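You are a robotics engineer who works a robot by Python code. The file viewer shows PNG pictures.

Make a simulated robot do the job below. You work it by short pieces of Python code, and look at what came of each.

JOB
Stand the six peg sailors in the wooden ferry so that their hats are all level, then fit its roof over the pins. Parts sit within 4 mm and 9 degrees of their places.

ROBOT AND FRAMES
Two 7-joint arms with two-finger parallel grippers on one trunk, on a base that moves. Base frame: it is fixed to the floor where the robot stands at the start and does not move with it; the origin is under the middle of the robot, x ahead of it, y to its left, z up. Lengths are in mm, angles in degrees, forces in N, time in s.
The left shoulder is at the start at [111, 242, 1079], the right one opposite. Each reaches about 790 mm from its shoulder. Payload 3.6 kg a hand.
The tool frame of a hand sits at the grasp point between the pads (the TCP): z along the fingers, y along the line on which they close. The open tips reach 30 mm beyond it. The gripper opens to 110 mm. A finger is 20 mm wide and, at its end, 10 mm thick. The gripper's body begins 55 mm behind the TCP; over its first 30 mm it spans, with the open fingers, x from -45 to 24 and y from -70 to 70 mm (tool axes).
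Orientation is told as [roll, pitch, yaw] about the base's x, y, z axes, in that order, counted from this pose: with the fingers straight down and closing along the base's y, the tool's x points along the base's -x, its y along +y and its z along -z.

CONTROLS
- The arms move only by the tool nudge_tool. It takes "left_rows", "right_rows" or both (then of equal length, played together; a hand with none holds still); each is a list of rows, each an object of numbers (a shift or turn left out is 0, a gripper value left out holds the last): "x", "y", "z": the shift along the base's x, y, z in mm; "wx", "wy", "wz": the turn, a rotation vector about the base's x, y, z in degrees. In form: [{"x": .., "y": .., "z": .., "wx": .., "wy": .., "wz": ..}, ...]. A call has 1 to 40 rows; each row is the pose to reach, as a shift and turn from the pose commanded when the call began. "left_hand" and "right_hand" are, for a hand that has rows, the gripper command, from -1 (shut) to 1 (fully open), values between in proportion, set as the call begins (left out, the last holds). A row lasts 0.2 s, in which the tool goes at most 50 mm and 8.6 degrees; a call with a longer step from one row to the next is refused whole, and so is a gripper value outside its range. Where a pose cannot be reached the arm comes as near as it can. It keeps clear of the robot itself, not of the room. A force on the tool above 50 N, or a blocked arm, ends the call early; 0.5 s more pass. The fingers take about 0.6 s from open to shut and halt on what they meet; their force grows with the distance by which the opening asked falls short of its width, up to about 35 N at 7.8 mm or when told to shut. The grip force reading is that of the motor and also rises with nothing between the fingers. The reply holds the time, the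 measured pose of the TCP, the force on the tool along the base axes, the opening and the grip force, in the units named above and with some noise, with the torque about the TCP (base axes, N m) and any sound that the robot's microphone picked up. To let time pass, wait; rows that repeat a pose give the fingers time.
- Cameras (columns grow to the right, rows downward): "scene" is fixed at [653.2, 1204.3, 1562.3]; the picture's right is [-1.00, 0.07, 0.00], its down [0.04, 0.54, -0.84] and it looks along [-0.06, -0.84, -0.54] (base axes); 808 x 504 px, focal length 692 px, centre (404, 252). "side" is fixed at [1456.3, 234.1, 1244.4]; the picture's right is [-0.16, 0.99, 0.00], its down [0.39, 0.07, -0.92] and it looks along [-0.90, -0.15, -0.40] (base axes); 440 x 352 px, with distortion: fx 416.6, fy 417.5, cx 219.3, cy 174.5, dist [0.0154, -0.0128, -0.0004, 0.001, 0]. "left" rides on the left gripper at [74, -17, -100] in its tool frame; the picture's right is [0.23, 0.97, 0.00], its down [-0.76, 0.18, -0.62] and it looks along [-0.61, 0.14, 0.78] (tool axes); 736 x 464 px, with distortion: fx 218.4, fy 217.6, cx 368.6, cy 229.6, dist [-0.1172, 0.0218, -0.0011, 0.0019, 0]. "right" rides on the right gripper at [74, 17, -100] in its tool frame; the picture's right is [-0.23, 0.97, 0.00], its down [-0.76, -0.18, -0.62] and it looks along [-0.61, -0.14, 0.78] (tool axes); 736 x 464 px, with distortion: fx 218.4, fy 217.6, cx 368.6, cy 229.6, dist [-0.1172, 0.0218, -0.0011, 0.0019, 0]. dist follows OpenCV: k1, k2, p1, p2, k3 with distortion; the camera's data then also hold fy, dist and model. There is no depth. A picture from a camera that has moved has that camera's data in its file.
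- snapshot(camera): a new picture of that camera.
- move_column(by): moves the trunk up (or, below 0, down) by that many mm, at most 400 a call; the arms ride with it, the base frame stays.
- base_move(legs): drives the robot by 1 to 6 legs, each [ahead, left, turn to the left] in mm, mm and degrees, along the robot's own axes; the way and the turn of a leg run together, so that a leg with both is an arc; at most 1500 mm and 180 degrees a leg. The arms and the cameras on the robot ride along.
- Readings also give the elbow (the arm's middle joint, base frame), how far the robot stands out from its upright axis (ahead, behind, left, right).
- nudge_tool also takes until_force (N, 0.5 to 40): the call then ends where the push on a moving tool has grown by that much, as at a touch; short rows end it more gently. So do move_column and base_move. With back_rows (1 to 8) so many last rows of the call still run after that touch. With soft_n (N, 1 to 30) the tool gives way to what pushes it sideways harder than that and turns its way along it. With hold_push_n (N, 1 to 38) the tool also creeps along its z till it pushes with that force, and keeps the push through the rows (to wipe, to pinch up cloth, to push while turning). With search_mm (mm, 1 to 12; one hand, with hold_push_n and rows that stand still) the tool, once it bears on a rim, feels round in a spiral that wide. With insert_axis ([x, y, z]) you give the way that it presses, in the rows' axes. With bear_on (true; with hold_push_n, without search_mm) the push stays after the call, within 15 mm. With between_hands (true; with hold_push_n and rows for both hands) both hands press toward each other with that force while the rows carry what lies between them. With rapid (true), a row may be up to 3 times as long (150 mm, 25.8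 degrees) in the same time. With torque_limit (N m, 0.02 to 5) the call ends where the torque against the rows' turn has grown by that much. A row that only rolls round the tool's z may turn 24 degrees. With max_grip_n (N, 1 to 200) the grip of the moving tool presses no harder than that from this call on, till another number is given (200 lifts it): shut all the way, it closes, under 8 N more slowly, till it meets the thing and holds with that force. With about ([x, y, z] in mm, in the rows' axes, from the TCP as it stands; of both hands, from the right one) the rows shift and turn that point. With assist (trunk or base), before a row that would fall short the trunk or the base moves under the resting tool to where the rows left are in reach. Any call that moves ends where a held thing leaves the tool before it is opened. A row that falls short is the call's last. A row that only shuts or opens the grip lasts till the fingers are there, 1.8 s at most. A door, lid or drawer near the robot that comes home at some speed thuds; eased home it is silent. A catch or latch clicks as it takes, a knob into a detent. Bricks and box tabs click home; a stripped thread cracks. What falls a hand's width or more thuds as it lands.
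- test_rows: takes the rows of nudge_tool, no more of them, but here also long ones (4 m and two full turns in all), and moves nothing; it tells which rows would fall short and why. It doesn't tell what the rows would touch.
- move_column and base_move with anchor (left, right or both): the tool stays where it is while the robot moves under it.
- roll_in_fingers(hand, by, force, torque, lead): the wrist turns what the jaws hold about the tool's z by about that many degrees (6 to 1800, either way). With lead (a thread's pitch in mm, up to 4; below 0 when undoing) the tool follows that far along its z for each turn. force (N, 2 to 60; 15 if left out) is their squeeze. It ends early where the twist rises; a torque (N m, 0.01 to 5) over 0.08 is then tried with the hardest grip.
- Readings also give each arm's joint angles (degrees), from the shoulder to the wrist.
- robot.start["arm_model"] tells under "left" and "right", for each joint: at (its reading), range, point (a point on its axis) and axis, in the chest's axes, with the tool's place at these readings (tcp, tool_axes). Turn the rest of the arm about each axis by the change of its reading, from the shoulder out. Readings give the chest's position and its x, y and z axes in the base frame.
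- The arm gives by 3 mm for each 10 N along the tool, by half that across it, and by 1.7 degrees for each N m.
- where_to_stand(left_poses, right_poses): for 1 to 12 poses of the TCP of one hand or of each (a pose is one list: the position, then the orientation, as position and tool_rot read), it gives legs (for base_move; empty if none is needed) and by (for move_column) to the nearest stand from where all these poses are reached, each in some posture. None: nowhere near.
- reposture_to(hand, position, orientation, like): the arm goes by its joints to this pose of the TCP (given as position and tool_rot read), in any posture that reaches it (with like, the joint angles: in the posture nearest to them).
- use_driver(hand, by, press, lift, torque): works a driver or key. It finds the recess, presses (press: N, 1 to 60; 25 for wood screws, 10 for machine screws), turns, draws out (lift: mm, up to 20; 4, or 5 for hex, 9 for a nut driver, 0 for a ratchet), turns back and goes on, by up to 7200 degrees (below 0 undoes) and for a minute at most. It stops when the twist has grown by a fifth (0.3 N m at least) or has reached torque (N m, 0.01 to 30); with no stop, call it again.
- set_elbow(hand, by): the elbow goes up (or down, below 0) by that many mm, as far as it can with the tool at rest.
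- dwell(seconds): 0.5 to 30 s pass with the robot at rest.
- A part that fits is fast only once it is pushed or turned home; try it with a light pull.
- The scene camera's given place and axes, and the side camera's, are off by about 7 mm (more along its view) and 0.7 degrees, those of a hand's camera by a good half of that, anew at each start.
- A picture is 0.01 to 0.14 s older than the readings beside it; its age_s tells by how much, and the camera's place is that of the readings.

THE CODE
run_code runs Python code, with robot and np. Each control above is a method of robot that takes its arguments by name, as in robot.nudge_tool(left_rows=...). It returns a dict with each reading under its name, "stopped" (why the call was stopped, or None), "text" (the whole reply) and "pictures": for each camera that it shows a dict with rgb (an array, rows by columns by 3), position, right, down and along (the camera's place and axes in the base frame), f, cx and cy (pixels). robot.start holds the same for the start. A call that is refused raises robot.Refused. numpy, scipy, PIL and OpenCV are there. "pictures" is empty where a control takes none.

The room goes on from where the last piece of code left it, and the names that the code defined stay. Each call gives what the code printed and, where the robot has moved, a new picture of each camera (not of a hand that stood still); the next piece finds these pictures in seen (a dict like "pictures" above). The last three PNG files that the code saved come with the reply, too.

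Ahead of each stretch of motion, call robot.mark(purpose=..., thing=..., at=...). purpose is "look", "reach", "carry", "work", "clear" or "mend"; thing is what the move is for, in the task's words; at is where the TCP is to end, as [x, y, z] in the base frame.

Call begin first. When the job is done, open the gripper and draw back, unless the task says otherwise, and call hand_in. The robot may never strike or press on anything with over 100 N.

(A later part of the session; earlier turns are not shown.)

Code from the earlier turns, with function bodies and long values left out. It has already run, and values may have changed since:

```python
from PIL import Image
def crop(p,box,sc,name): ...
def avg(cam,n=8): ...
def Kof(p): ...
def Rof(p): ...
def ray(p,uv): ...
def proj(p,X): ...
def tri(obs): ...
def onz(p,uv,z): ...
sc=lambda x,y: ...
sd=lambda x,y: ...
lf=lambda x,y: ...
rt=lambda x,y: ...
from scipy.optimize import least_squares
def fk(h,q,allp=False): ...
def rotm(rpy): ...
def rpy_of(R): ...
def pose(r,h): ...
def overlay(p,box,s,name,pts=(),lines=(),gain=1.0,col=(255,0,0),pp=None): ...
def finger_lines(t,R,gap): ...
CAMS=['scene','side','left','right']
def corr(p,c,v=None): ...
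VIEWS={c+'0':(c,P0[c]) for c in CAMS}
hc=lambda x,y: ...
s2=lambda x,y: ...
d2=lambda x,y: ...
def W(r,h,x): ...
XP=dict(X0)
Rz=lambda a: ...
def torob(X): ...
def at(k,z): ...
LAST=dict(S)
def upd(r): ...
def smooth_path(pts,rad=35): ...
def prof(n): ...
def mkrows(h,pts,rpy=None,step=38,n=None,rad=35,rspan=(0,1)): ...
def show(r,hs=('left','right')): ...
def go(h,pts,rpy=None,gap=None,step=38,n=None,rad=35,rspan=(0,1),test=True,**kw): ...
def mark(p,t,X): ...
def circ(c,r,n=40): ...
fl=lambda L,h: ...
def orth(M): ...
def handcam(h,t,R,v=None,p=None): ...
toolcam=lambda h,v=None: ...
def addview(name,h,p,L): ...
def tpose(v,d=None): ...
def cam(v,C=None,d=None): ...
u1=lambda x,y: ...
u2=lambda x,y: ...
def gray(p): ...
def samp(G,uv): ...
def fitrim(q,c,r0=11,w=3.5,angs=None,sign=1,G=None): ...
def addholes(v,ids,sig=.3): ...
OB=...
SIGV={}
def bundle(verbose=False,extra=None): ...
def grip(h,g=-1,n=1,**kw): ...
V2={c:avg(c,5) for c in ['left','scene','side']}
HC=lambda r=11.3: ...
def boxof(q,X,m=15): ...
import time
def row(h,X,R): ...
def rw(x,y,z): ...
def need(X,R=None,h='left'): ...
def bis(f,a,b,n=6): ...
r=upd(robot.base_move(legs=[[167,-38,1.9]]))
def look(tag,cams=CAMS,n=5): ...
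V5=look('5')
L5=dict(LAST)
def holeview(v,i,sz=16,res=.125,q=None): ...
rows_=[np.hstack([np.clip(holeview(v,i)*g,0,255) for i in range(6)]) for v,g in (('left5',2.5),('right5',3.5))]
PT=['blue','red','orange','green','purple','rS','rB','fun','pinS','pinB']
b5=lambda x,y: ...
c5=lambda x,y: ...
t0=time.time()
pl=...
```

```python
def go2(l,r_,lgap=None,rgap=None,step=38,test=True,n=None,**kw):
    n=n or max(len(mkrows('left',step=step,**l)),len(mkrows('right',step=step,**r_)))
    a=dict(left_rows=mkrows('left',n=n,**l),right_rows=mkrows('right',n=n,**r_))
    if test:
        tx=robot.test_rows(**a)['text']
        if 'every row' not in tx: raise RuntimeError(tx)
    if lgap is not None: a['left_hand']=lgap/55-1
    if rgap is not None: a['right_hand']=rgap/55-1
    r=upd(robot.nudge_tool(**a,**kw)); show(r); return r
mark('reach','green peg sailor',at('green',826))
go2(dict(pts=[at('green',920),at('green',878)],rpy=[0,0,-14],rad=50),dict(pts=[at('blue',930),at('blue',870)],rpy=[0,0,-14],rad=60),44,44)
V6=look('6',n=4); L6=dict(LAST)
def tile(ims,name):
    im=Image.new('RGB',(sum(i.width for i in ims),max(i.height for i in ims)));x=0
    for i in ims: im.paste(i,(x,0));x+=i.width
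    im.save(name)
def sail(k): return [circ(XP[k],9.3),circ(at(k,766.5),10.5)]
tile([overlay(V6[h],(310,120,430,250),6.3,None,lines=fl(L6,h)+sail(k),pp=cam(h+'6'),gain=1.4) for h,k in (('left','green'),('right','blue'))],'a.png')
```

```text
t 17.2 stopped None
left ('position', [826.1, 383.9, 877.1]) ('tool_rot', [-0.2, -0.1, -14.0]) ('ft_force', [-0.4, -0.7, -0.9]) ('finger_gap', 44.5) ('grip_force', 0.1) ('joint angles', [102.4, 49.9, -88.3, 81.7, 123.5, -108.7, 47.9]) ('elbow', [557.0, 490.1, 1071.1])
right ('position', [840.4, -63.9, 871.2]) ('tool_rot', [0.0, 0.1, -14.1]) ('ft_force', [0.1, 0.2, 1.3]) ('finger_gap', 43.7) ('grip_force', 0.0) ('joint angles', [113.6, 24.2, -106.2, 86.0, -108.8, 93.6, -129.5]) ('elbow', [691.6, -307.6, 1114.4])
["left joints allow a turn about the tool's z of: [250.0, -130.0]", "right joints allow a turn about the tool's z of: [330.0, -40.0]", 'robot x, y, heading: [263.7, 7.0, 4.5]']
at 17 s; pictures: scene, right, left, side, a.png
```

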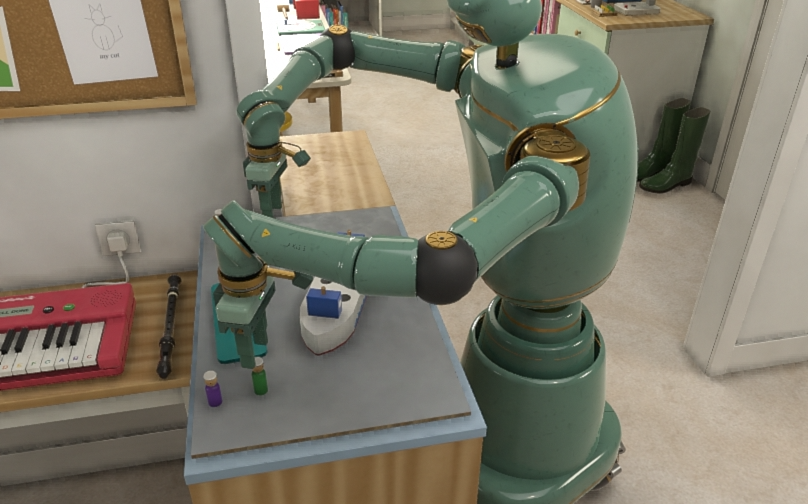

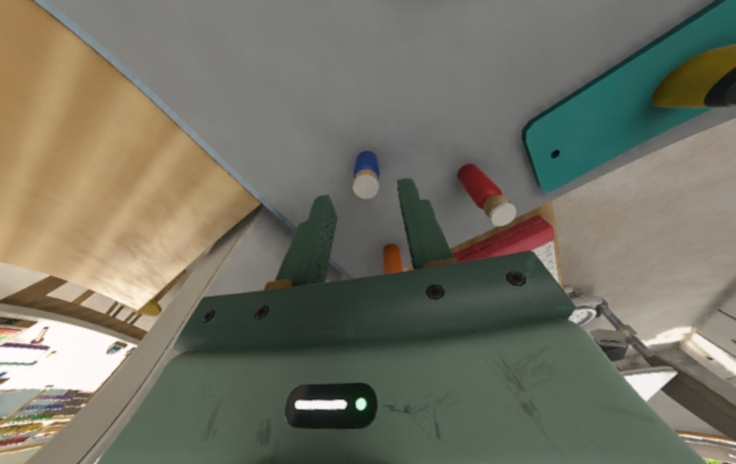

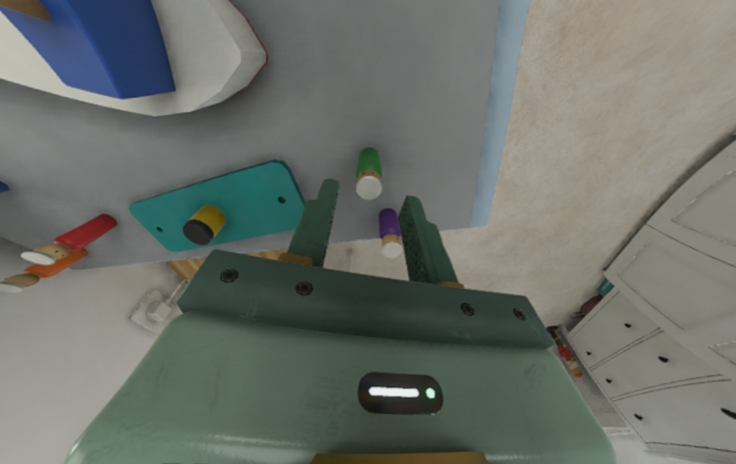

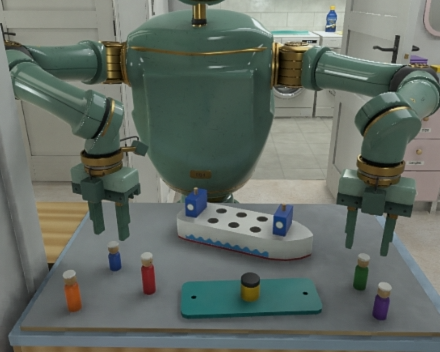

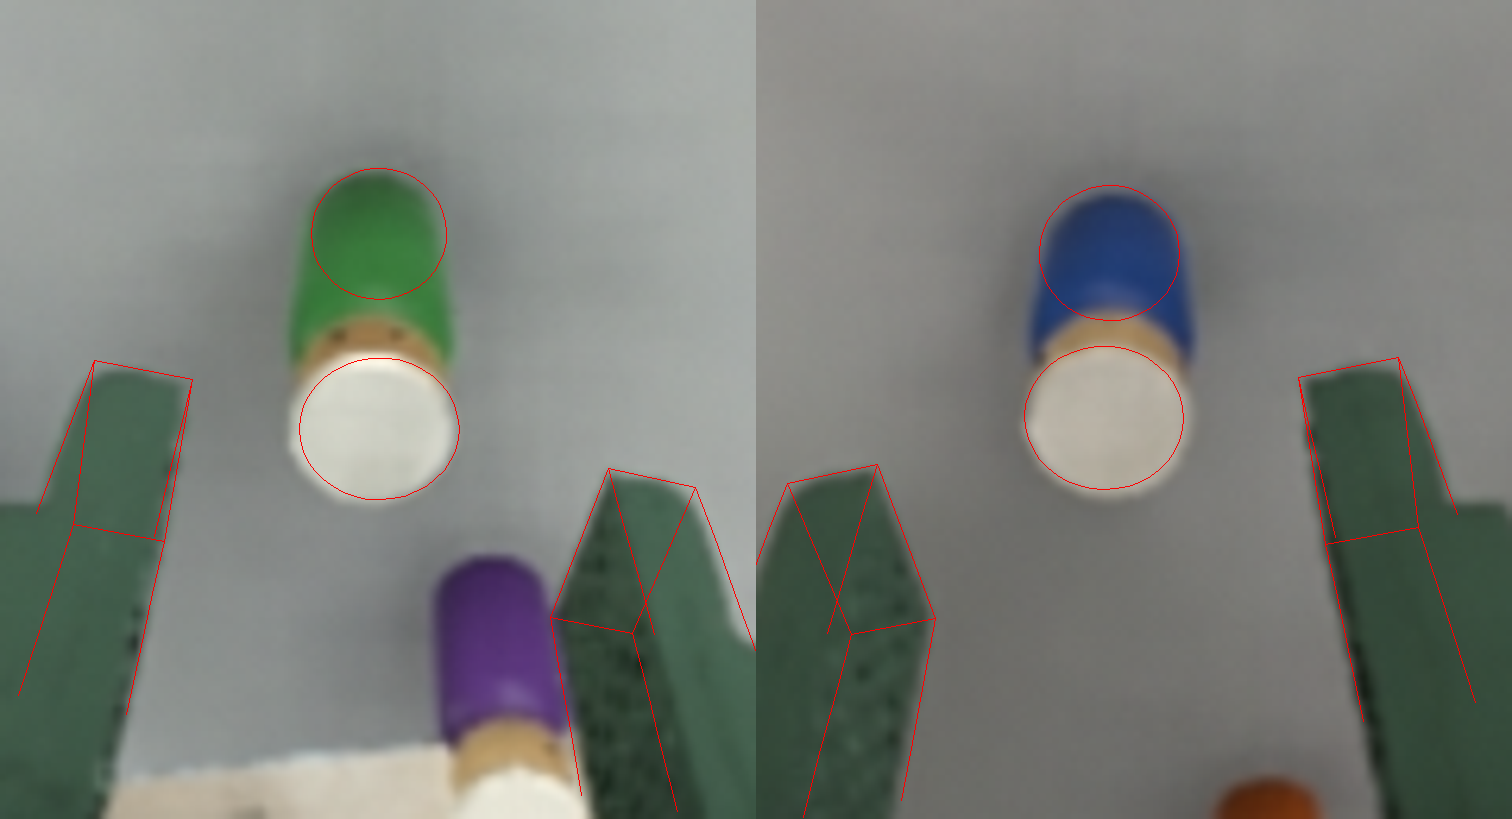

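```python
g=onz(cam('left6'),(310+374/6.3,120+432/6.3),XP['green'][2]); b=onz(cam('right6'),(310+(1108-756)/6.3,120+428/6.3),XP['blue'][2]); print(g,b)
go2(dict(pts=[g+[0,0,-4.5]],rpy=[0,0,-14]),dict(pts=[b+[0,0,-4.5]],rpy=[0,0,-14]),step=22)
r=upd(robot.nudge_tool(left_rows=[{}],right_rows=[{}],left_hand=-1,right_hand=-1,max_grip_n=200)); show(r)
V7=look('7',['left','right'],n=4); L7=dict(LAST)
def toolcirc(z,r,x=0,y=0): return circ([x,y,z],r)
def held(h,V,L,top,ln):
    return overlay(V[h],(320,140,420,270),7,None,lines=finger_lines(np.zeros(3),np.eye(3),L[h+'_finger_gap'])+[toolcirc(top,9.5),toolcirc(top+ln-2,10.5)],pp=toolcam(h),gain=1.4)
tile([held('left',V7,L7,-4.5,67),held('right',V7,L7,-4.5,57)],'a.png')
```

```text
[825.65 382.92 831.26] [841.68 -64.6  820.82]
t 18.5 stopped None
left ('position', [825.3, 383.2, 826.3]) ('tool_rot', [-0.2, -0.1, -14.0]) ('ft_force', [0.4, 0.5, 0.5]) ('finger_gap', 44.5) ('grip_force', 0.0) ('joint angles', [96.2, 49.3, -87.9, 80.9, 116.9, -101.9, 44.6]) ('elbow', [555.3, 487.1, 1048.6])
right ('position', [840.4, -64.3, 817.9]) ('tool_rot', [-0.2, -0.1, -13.5]) ('ft_force', [-0.2, 0.3, -0.1]) ('finger_gap', 43.7) ('grip_force', 0.1) ('joint angles', [107.8, 23.5, -107.7, 84.5, -111.5, 87.9, -127.4]) ('elbow', [695.6, -303.5, 1084.4])
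["left joints allow a turn about the tool's z of: [230.0, -130.0]", "right joints allow a turn about the tool's z of: [320.0, -40.0]", 'robot x, y, heading: [263.7, 7.0, 4.5]']
t 19.0 stopped None
left ('position', [825.8, 383.4, 826.4]) ('tool_rot', [0.2, -0.1, -14.0]) ('ft_force', [0.4, -0.2, 0.2]) ('finger_gap', 20.2) ('grip_force', 34.6) ('joint angles', [96.3, 49.2, -87.9, 80.7, 116.8, -102.1, 44.7]) ('elbow', [556.5, 487.2, 1043.6])
right ('position', [839.9, -64.2, 818.0]) ('tool_rot', [-0.2, 0.0, -13.5]) ('ft_force', [0.0, -0.2, 0.1]) ('finger_gap', 20.3) ('grip_force', 35.0) ('joint angles', [107.8, 23.5, -107.7, 84.7, -111.4, 88.0, -127.3]) ('elbow', [695.6, -303.5, 1084.4])
["left joints allow a turn about the tool's z of: [230.0, -130.0]", "right joints allow a turn about the tool's z of: [320.0, -40.0]", 'robot x, y, heading: [263.7, 7.0, 4.5]']
at 19 s; pictures: scene, right, left, side, a.png
```

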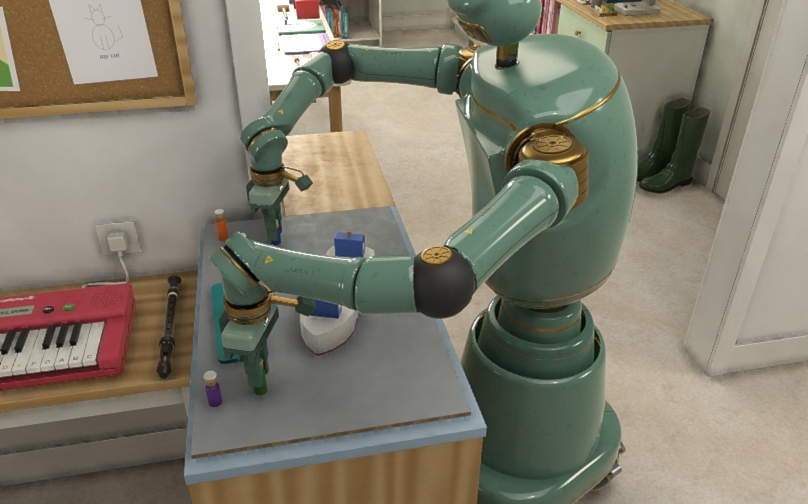

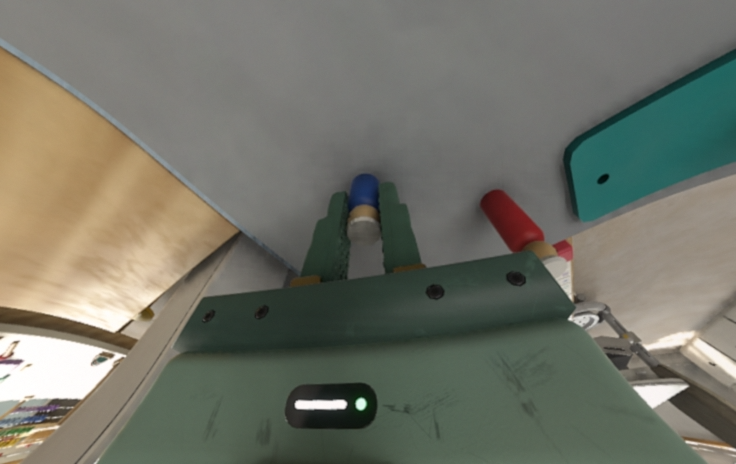

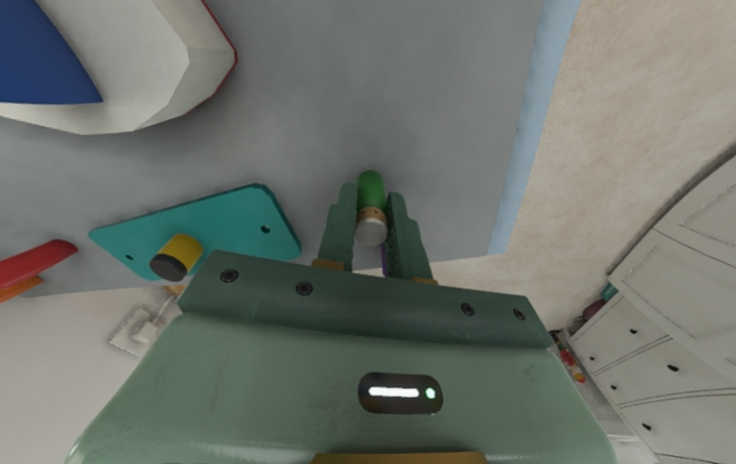

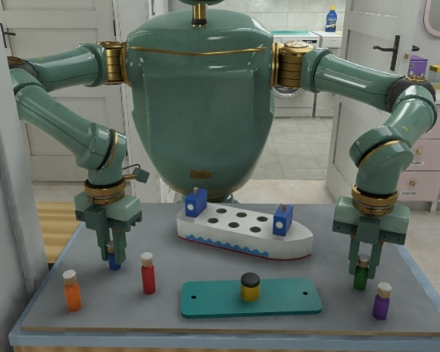

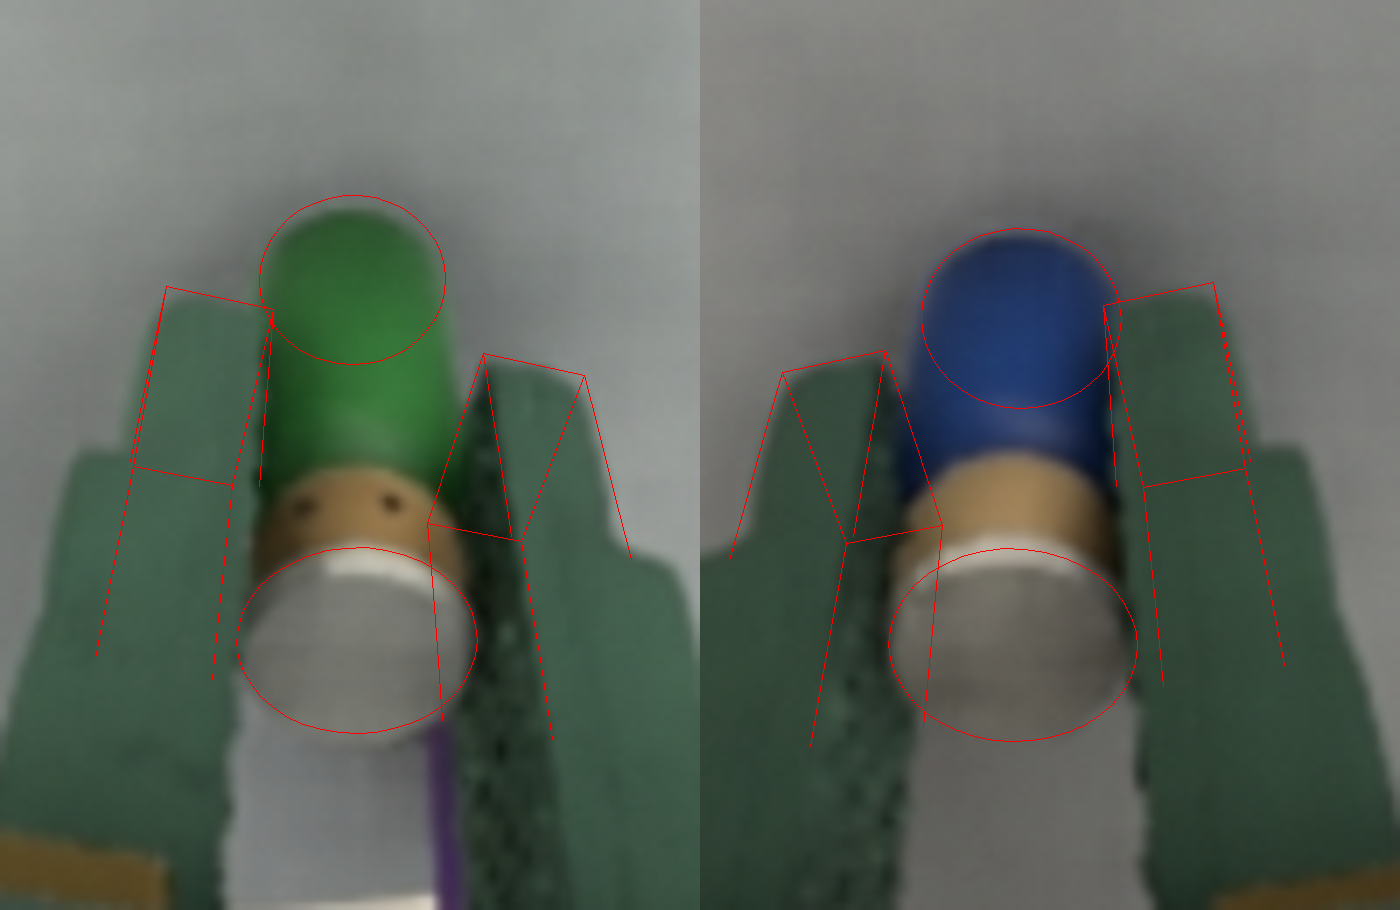

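```python
TABLE=764.6; DECK=XP['h0'][2]
def sat(p):
    I=p['rgbf']; return np.linalg.norm(I-I.mean(2,keepdims=True),axis=2)
def footfit(h,p,zb,x0=0):
    q=dict(toolcam(h)); a0=-13 if h=='left' else 13
    out=[]
    for G in (sat(p),):
        angs=np.arange(a0-65,a0+66,5); D=np.c_[np.cos(np.radians(angs)),np.sin(np.radians(angs)),0*angs]; c=np.array([x0,0,zb-2.]); rs=np.arange(6,15,.1)
        uv=proj(q,(c+D[:,None,:]*rs[None,:,None]).reshape(-1,3))
        I=np.stack([samp(p['rgbf'][...,k],uv).reshape(len(angs),-1) for k in range(3)],-1)
        g=np.linalg.norm(np.gradient(I,axis=1),axis=2); pts=c+D*rs[g.argmax(1)][:,None]
        s=least_squares(lambda x:np.linalg.norm(pts[:,:2]-x[:2],axis=1)-10.2,[0,0],loss='cauchy',f_scale=.3)
        s2=least_squares(lambda x:np.linalg.norm(pts[:,:2]-x[:2],axis=1)-x[2],[0,0,10.5],loss='cauchy',f_scale=.3)
    print(h,'foot',s.x,np.median(np.abs(s.fun)).round(2),'free r',s2.x); return np.r_[s.x,zb]
FT={'left':footfit('left',V7['left'],826.4-TABLE),'right':footfit('right',V7['right'],818-TABLE)}
footfit('left',V2['left'],82)
mark('carry','green peg sailor',at('h3',850))
Ry=rotm([0,0,-14]); tgt=XP['h3']+[0,0,24]-Ry@FT['left']
go('left',[at('green',950),np.r_[tgt[:2],950],tgt],[0,0,-14],rad=50)
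V8=look('8',['left','side','scene'],n=8); L8=dict(LAST)
FT['left']=footfit('left',V8['left'],FT['left'][2])
def lineup(h,v,i,name='a.png'):
    q=cam(v); t,R=tpose(v); d=q['position']-XP['h%d'%i]; a0=np.degrees(np.arctan2(d[1],d[0]))
    c,rr,e=fitrim(q,XP['h%d'%i],r0=11.35,angs=np.arange(a0-85,a0+86,5)); f=t+R@FT[h]
    print('hole',c,round(rr,2),round(e,2),'vs model',c-XP['h%d'%i],'foot',f,'delta',c-f)
    overlay(q,(250,40,490,260),4.5,name,lines=[circ(c,rr),circ(f+[0,0,2],10.2)],pts=[XP['h%d'%j] for j in range(6)],gain=1.3); return c-f
dl=lineup('left','left8',3)
for j in (0,1,2,4,5): print(j,fitrim(cam('left8'),XP['h%d'%j])[0]-XP['h%d'%j])
Image.fromarray(np.hstack([np.clip(holeview('left8',i)*2.5,0,255) for i in (0,1,2,4,5)]).astype(np.uint8)).save('b.png')
```

```text
left foot [-1.1  -0.12] 0.05 free r [-1.15 -0.12 10.24]
right foot [-0.63 -0.44] 0.1 free r [-1.2  -0.59 10.7 ]
left foot [-0.74 -0.47] 0.27 free r [-2.58  0.11 11.91]
t 22.3 stopped None
left ('position', [711.3, 100.8, 900.8]) ('tool_rot', [-0.2, 0.0, -14.0]) ('ft_force', [-0.9, 0.4, 0.7]) ('finger_gap', 20.2) ('grip_force', 34.8) ('joint angles', [112.8, 24.6, -96.9, 110.6, 127.0, -101.2, 98.0]) ('elbow', [635.1, 382.1, 1116.7])
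["left joints allow a turn about the tool's z of: [310.0, -120.0]", 'robot x, y, heading: [263.7, 7.0, 4.5]']
left foot [-0.86 -0.23] 0.46 free r [-2.    0.22 11.29]
hole [714.53 100.85 812.82] 11.31 0.09 vs model [ 1.19 -0.58  0.  ] foot [712.03 100.16 839.  ] delta [  2.5    0.69 -26.19]
0 [ 1.31 -0.35  0.  ]
1 [ 1.56 -0.4   0.  ]
2 [ 1.54 -0.21  0.  ]
4 [ 1.46 -0.57  0.  ]
5 [ 1.4  -0.51  0.  ]
left8 0 depth 36.0 score 0.58 max seen 49.5
left8 1 depth 20.0 score 0.34 max seen 49.5
left8 2 depth 30.5 score 0.67 max seen 34.5
left8 4 depth 39.5 score 0.29 max seen 39.5
left8 5 depth 15.0 score 0.28 max seen 28.5
at 22 s; pictures: scene, left, side, a.png, b.png
```

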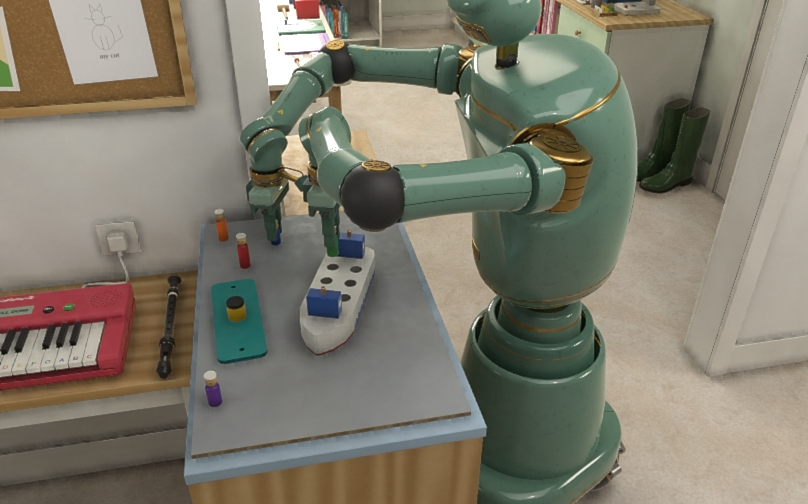

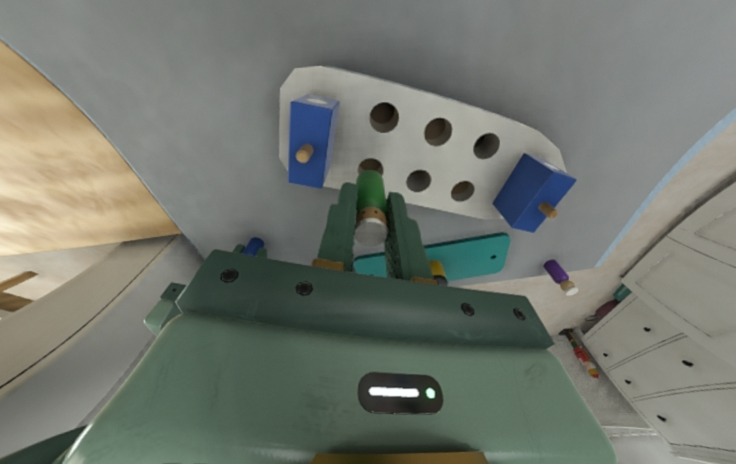

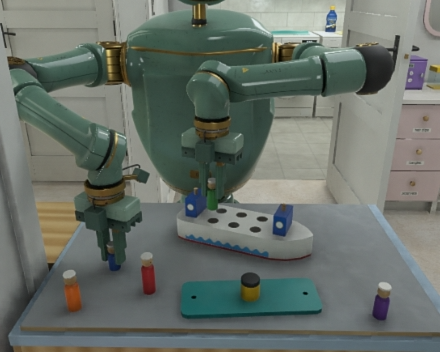

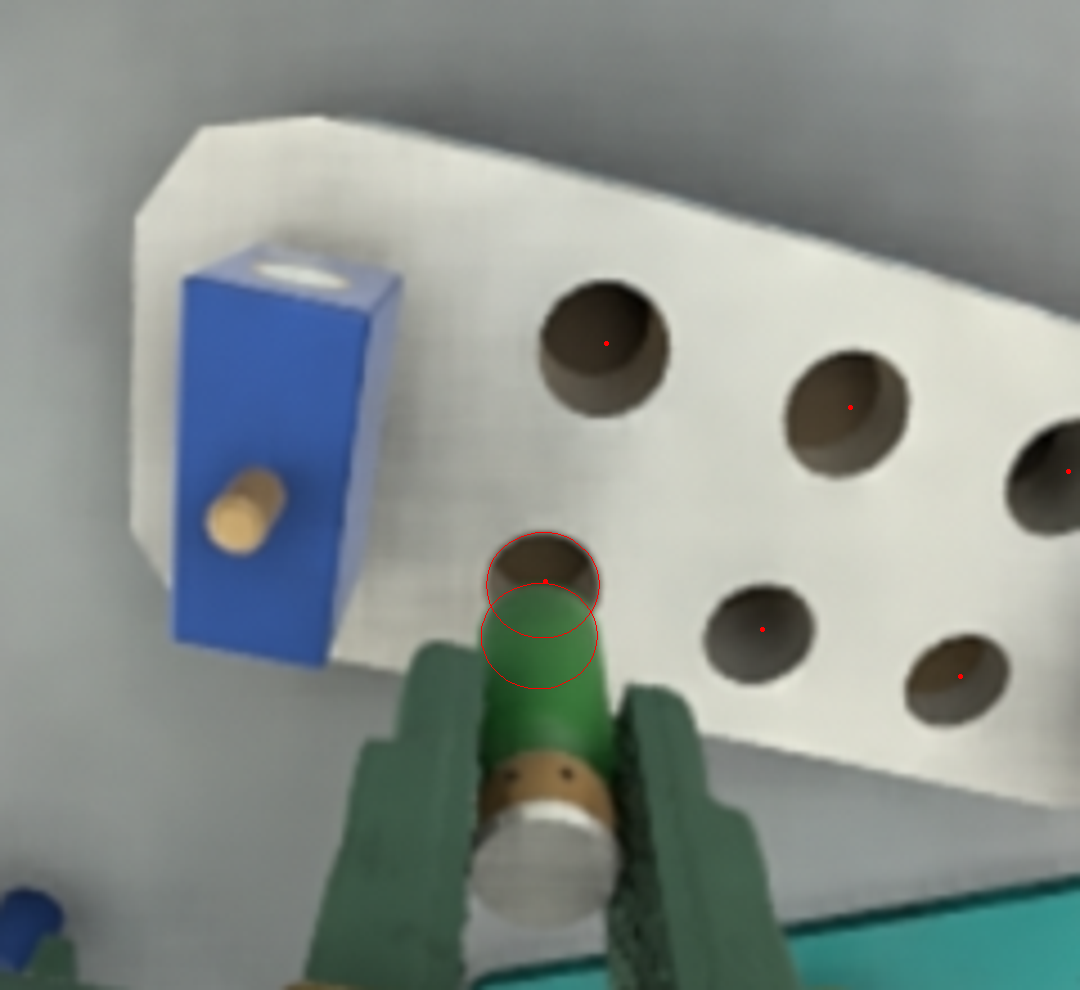

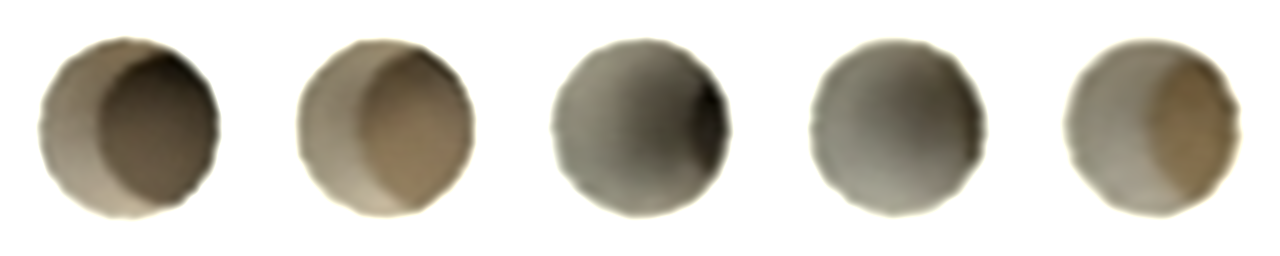

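```python
def insert(h,dl,depth,f=4):
    tot=-dl[2]+depth+2; n=int(np.ceil(tot/5)); rows=[]
    for i in range(1,n+1):
        u=min(1,i/2); rows.append(dict(x=float(dl[0]*u),y=float(dl[1]*u),z=float(-tot*i/n)))
    z0=LAST[h+'_position'][2]
    r=upd(robot.nudge_tool(**{h+'_rows':rows},until_force=f)); show(r,[h]); print('went in',z0-LAST[h+'_position'][2]+dl[2],'of',depth, LAST[h+'_moment'])
insert('left',dl-[.2,0,0],25)
```

```text
t 24.4 stopped stopped in row 8 (left hand): the force on the tool changed by as much as was asked; the commanded pose now lies on the row's line, as far along as the tool got
left ('position', [713.2, 102.3, 873.0]) ('tool_rot', [-0.2, 0.0, -14.0]) ('ft_force', [-1.0, 0.1, -0.3]) ('finger_gap', 20.2) ('grip_force', 34.8) ('joint angles', [109.2, 24.4, -98.1, 110.0, 122.2, -99.2, 96.9]) ('elbow', [635.3, 382.6, 1097.4])
["left joints allow a turn about the tool's z of: [300.0, -120.0]", 'robot x, y, heading: [263.7, 7.0, 4.5]', "stopped in row 8 (left hand): the force on the tool changed by as much as was asked; the commanded pose now lies on the row's line, as far along as the tool got"]
went in 1.614482629708732 of 25 [-0.01, 0.04, 0.01]
at 24 s; pictures: scene, left, side
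```

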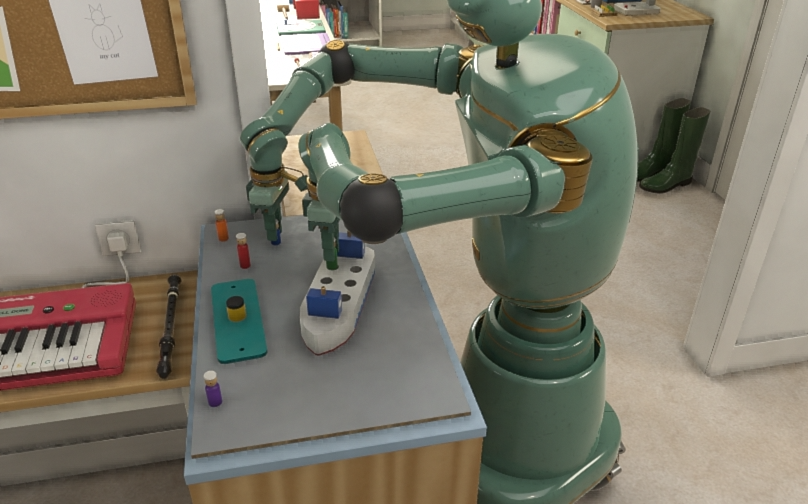

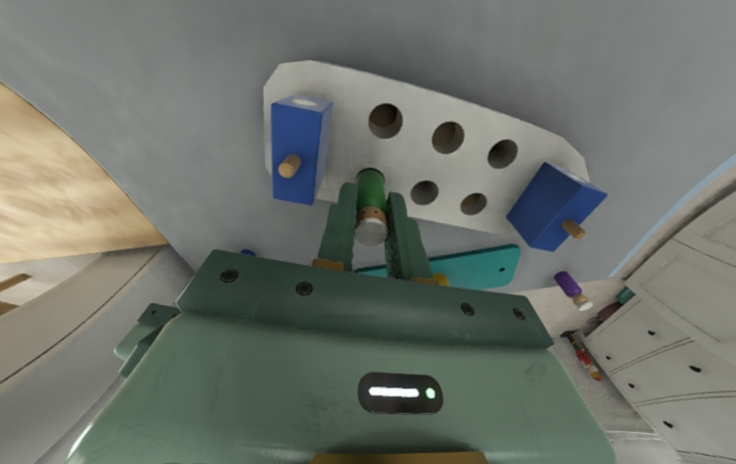

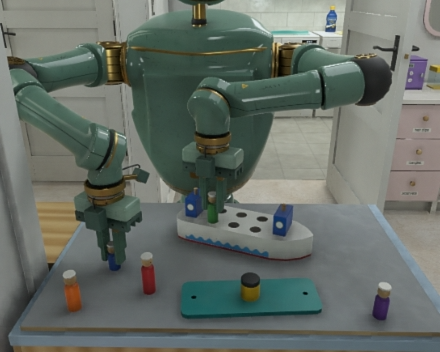

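```python
V9=look('9',['left','side','scene'],n=8); L9=dict(LAST)
q=cam('left9'); ds=[]
for j in (0,1,2,4,5): c,rr,e=fitrim(q,XP['h%d'%j]); ds.append(c-XP['h%d'%j]); print(j,ds[-1],rr)
c=XP['h3']+np.mean(ds,0); t,R=tpose('left9'); f=t+R@FT['left']; print(c,f)
tile([overlay(q,(345,155,395,215),14,None,gain=2),overlay(q,(345,155,395,215),14,None,lines=[circ(c,11.35),circ(f+[0,0,2],10.2)],gain=2)],'a.png')
c=XP['h3']
tile([overlay(V9[k],boxof(cam(k+'0'),[circ(c,11),circ(c+[0,0,30],11)],12),18,None,lines=[circ(c,11.35)],pp=cam(k+'0')) for k in ('scene','side')],'b.png')
```

```text
0 [0.4  0.53 0.  ] 11.585337491005312
1 [0.62 0.64 0.  ] 11.539119043851459
2 [0.66 0.89 0.  ] 11.55177662047137
4 [0.63 0.53 0.  ] 11.521408770589577
5 [0.74 0.68 0.  ] 11.411857382031918
[713.95 102.09 812.82] [713.93 101.66 811.2 ]
at 24 s; pictures: a.png, b.png
```

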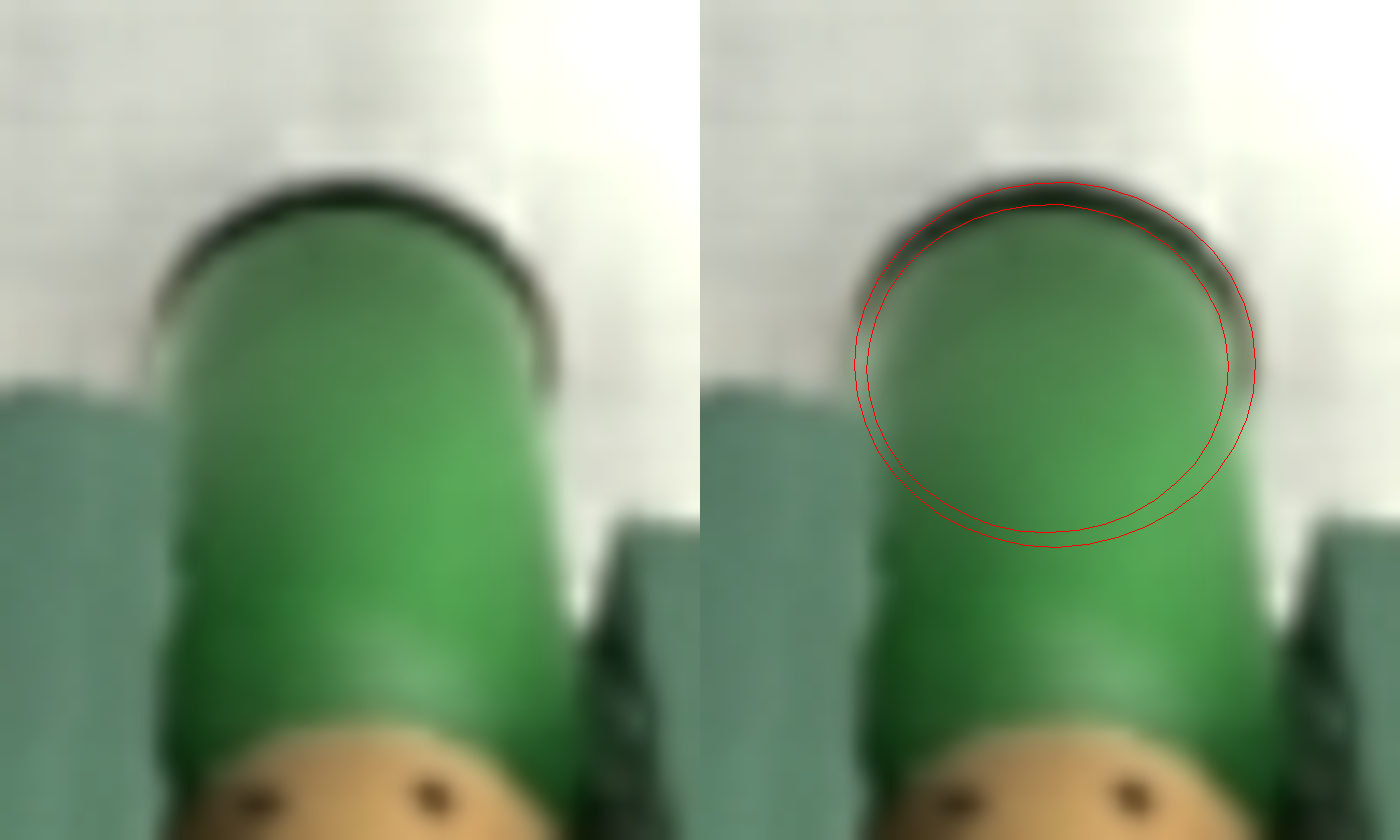

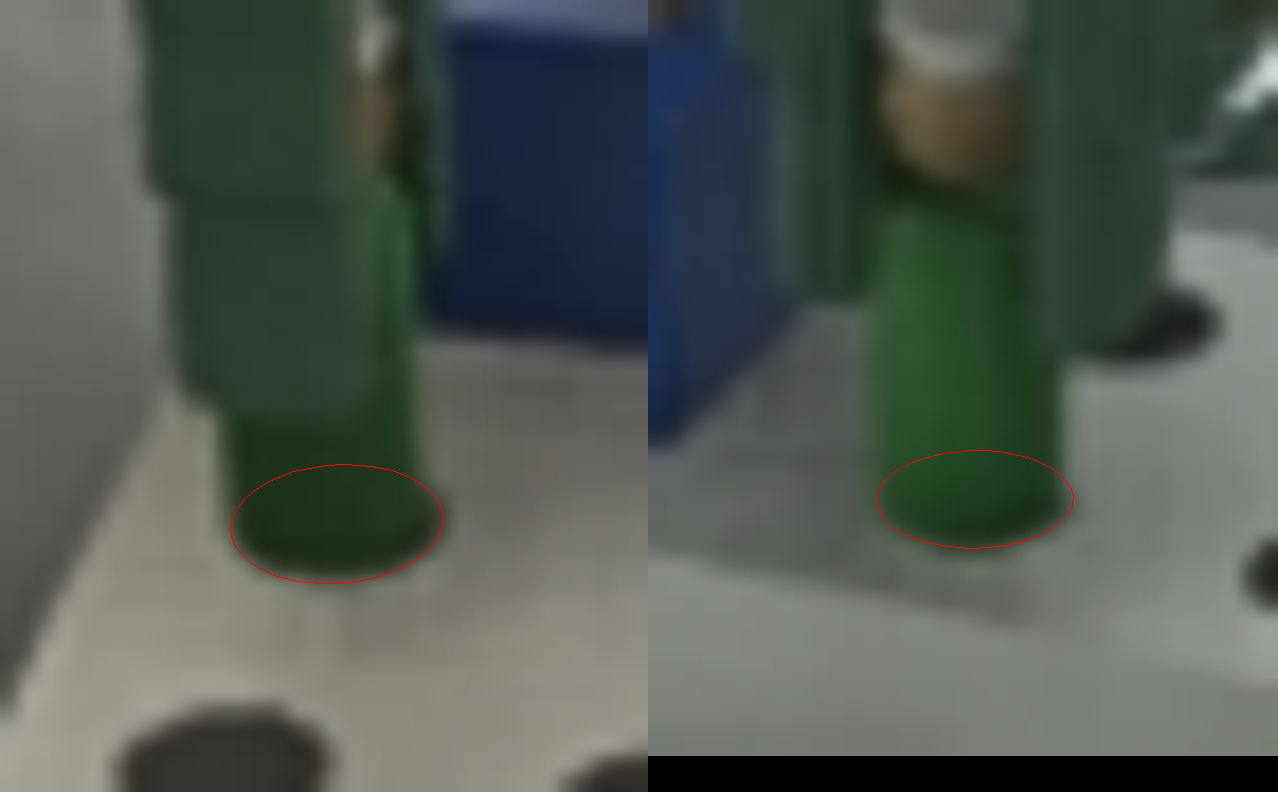

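```python
rows=[dict(x=-.9,y=.5,z=0)]+[dict(x=-.9,y=.5,z=-z) for z in (4,9,14,19,23,26)]
r=upd(robot.nudge_tool(left_rows=rows,until_force=7)); show(r,['left']); print(874.6-LAST['left_position'][2])
```

```text
t 26.1 stopped None
left ('position', [714.3, 103.1, 847.4]) ('tool_rot', [-0.1, -0.2, -13.9]) ('ft_force', [0.2, 0.9, 4.2]) ('finger_gap', 20.2) ('grip_force', 35.2) ('joint angles', [106.2, 24.3, -99.2, 109.8, 117.9, -97.5, 96.6]) ('elbow', [638.8, 379.5, 1084.3])
["left joints allow a turn about the tool's z of: [300.0, -110.0]", 'robot x, y, heading: [263.7, 7.0, 4.5]']
27.200000000000045
at 26 s; pictures: scene, left, side
```

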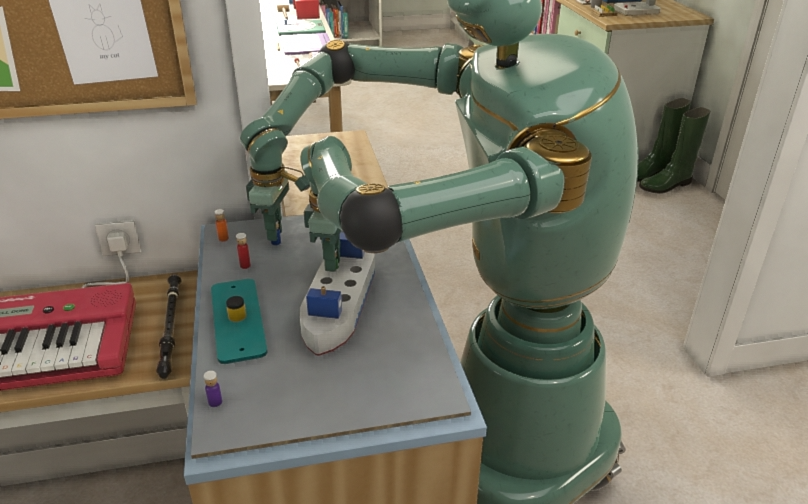

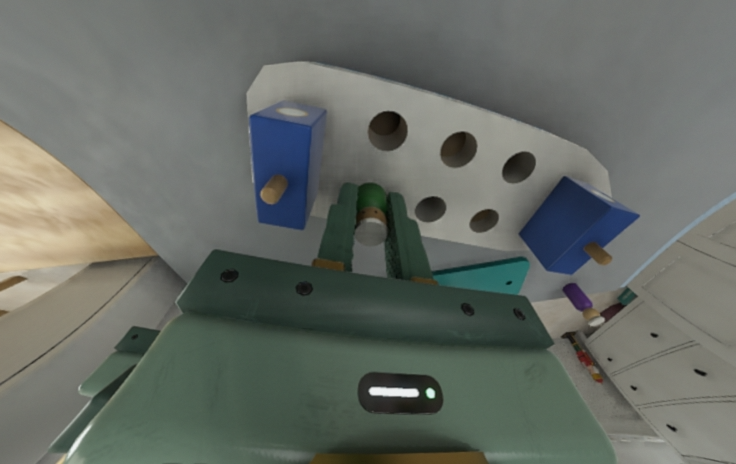

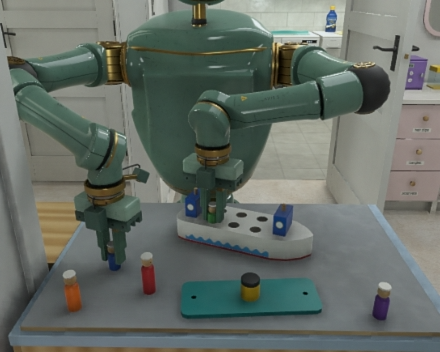

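```python
V10=look('10',['left'],n=4)
def hshift(v,ids):
    q=cam(v); ds=[fitrim(q,XP['h%d'%j],r0=11.4)[0]-XP['h%d'%j] for j in ids]; print(np.array(ds)[:,:2].round(2).tolist()); return np.mean(ds,0)
t,R=tpose('left10'); print('hole in tool',R.T@(XP['h3']+hshift('left10',(0,1,2,4,5))-t))
mark('clear','green peg sailor',at('h3',915))
grip('left',34/55-1)
mark('carry','blue peg sailor',at('h5',850))
tgt=XP['h5']+[0,0,22]-Ry@FT['right']; l0=np.array(LAST['left_position']); r0=np.array(LAST['right_position'])
go2(dict(pts=[np.r_[l0[:2],935],at('purple',925),at('purple',874)],rpy=[0,0,-14],rad=40),dict(pts=[np.r_[r0[:2],925],[810,60,935],np.r_[tgt[:2],935],tgt],rpy=[0,0,-14],rad=45))
V11=look('11',n=5); L11=dict(LAST)
dl=lineup('right','right11',5); hshift('right11',(0,1,2,4))
overlay(V11['left'],(310,120,430,250),6.3,'b.png',lines=fl(L11,'left')+sail('purple'),pp=cam('left11'),gain=1.4)
```

```text
[[2.06, 1.02], [1.98, 0.57], [1.8, 0.21], [1.51, 0.64], [1.36, 0.22]]
hole in tool [-0.91 -0.85 34.59]
t 27.6 stopped None
left ('position', [714.5, 103.1, 848.6]) ('tool_rot', [-0.2, 0.1, -13.9]) ('ft_force', [0.8, 0.4, -0.9]) ('finger_gap', 34.3) ('grip_force', 0.0) ('joint angles', [106.3, 24.3, -99.2, 109.6, 118.2, -97.6, 96.3]) ('elbow', [638.8, 379.5, 1084.3])
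["left joints allow a turn about the tool's z of: [300.0, -110.0]", 'robot x, y, heading: [263.7, 7.0, 4.5]']
t 31.2 stopped None
left ('position', [893.4, 403.9, 870.2]) ('tool_rot', [0.0, -0.1, -14.0]) ('ft_force', [0.6, 0.5, -0.7]) ('finger_gap', 34.3) ('grip_force', 0.0) ('joint angles', [102.0, 36.3, -87.9, 53.4, 122.4, -107.9, 32.8]) ('elbow', [606.5, 436.5, 1069.3])
right ('position', [735.1, 192.4, 887.0]) ('tool_rot', [0.1, 0.2, -14.1]) ('ft_force', [-0.2, 0.5, -0.1]) ('finger_gap', 20.3) ('grip_force', 34.8) ('joint angles', [113.2, -16.8, -102.1, 62.7, -105.4, 96.9, -113.0]) ('elbow', [669.3, -88.3, 1116.8])
["left joints allow a turn about the tool's z of: [210.0, -150.0]", "right joints allow a turn about the tool's z of: [300.0, -60.0]", 'robot x, y, heading: [263.6, 7.0, 4.5]']
hole [735.89 191.14 812.8 ] 11.49 0.08 vs model [0.88 0.24 0.  ] foot [735.44 191.96 833.6 ] delta [  0.45  -0.82 -20.8 ]
[[0.99, 0.26], [0.96, 0.19], [0.89, 0.19], [0.83, 0.36]]
at 31 s; pictures: scene, right, left, side, a.png, b.png
```

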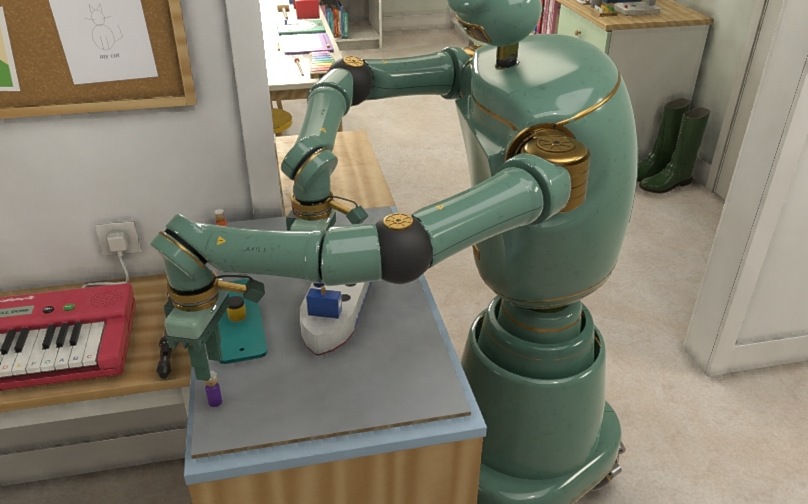

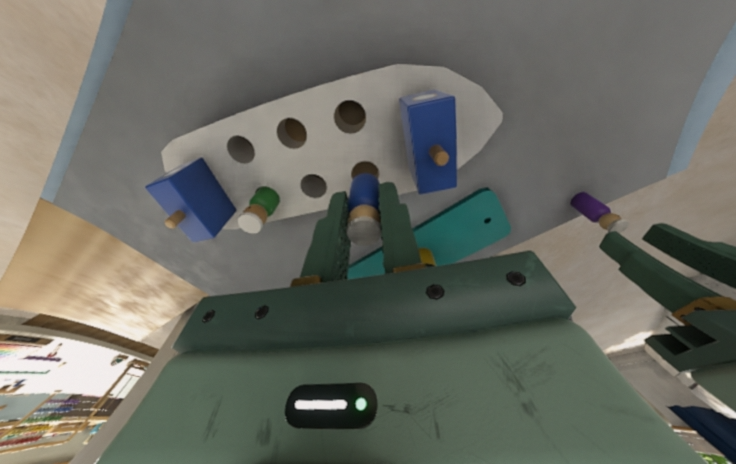

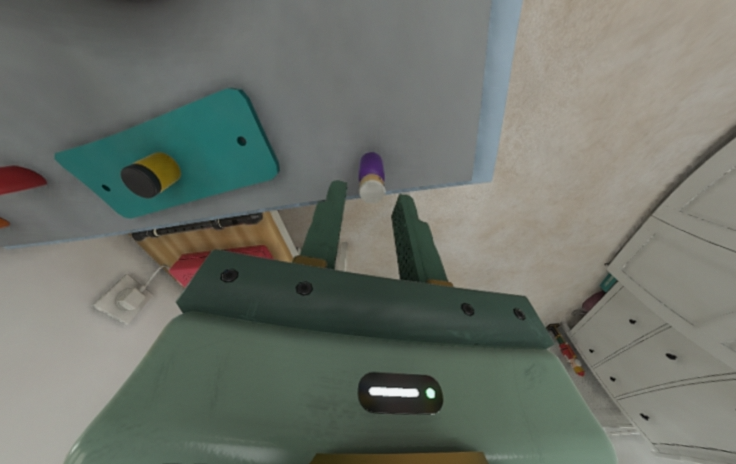

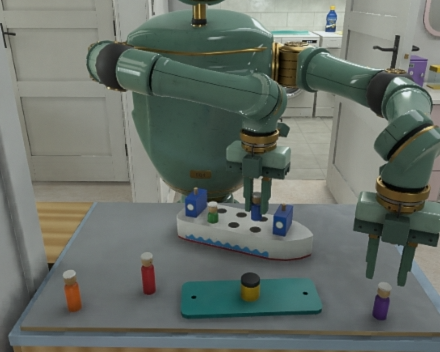

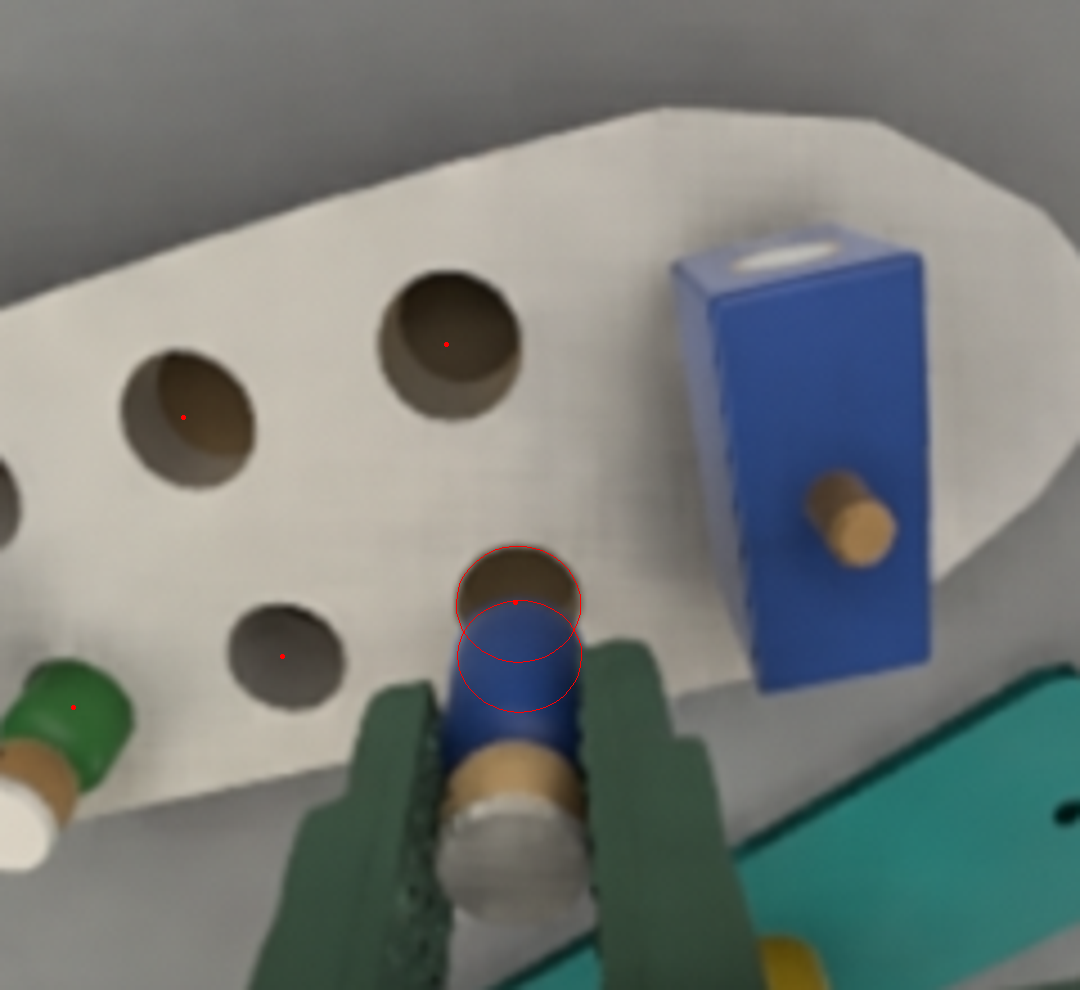

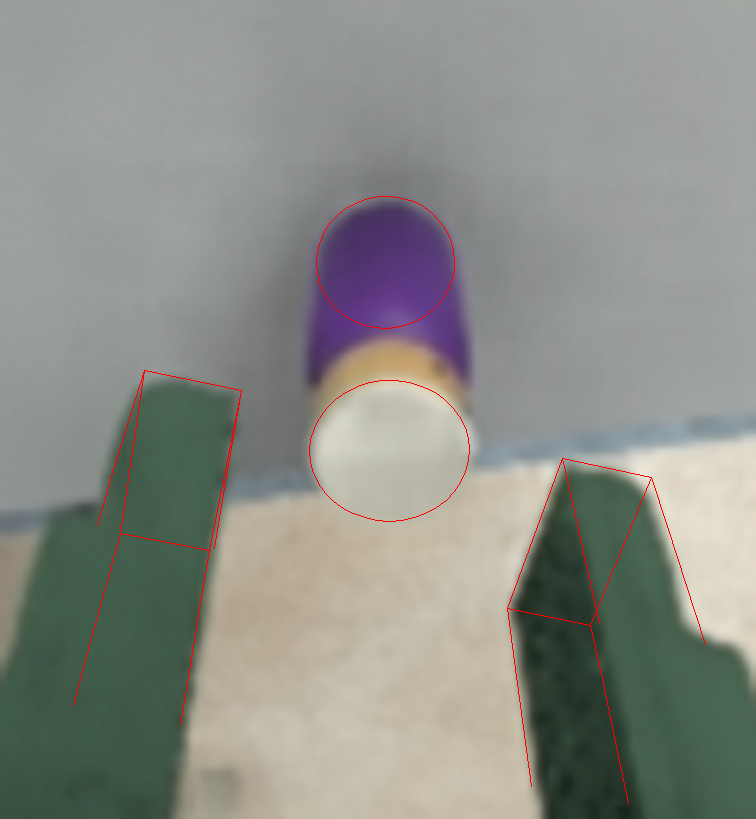

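```python
insert('right',dl+[-.7,0.1,0],15.5,f=7)
```

```text
t 33.3 stopped None
right ('position', [735.1, 190.0, 849.5]) ('tool_rot', [0.2, 0.2, -14.2]) ('ft_force', [1.5, 1.4, 0.4]) ('finger_gap', 20.3) ('grip_force', 34.9) ('joint angles', [108.2, -16.5, -102.9, 63.1, -109.1, 94.5, -111.2]) ('elbow', [674.6, -90.9, 1088.9])
["right joints allow a turn about the tool's z of: [300.0, -60.0]", 'robot x, y, heading: [263.7, 7.1, 4.6]']
went in 16.70038135327127 of 15.5 [0.02, -0.02, 0.03]
at 33 s; pictures: scene, right, side
```

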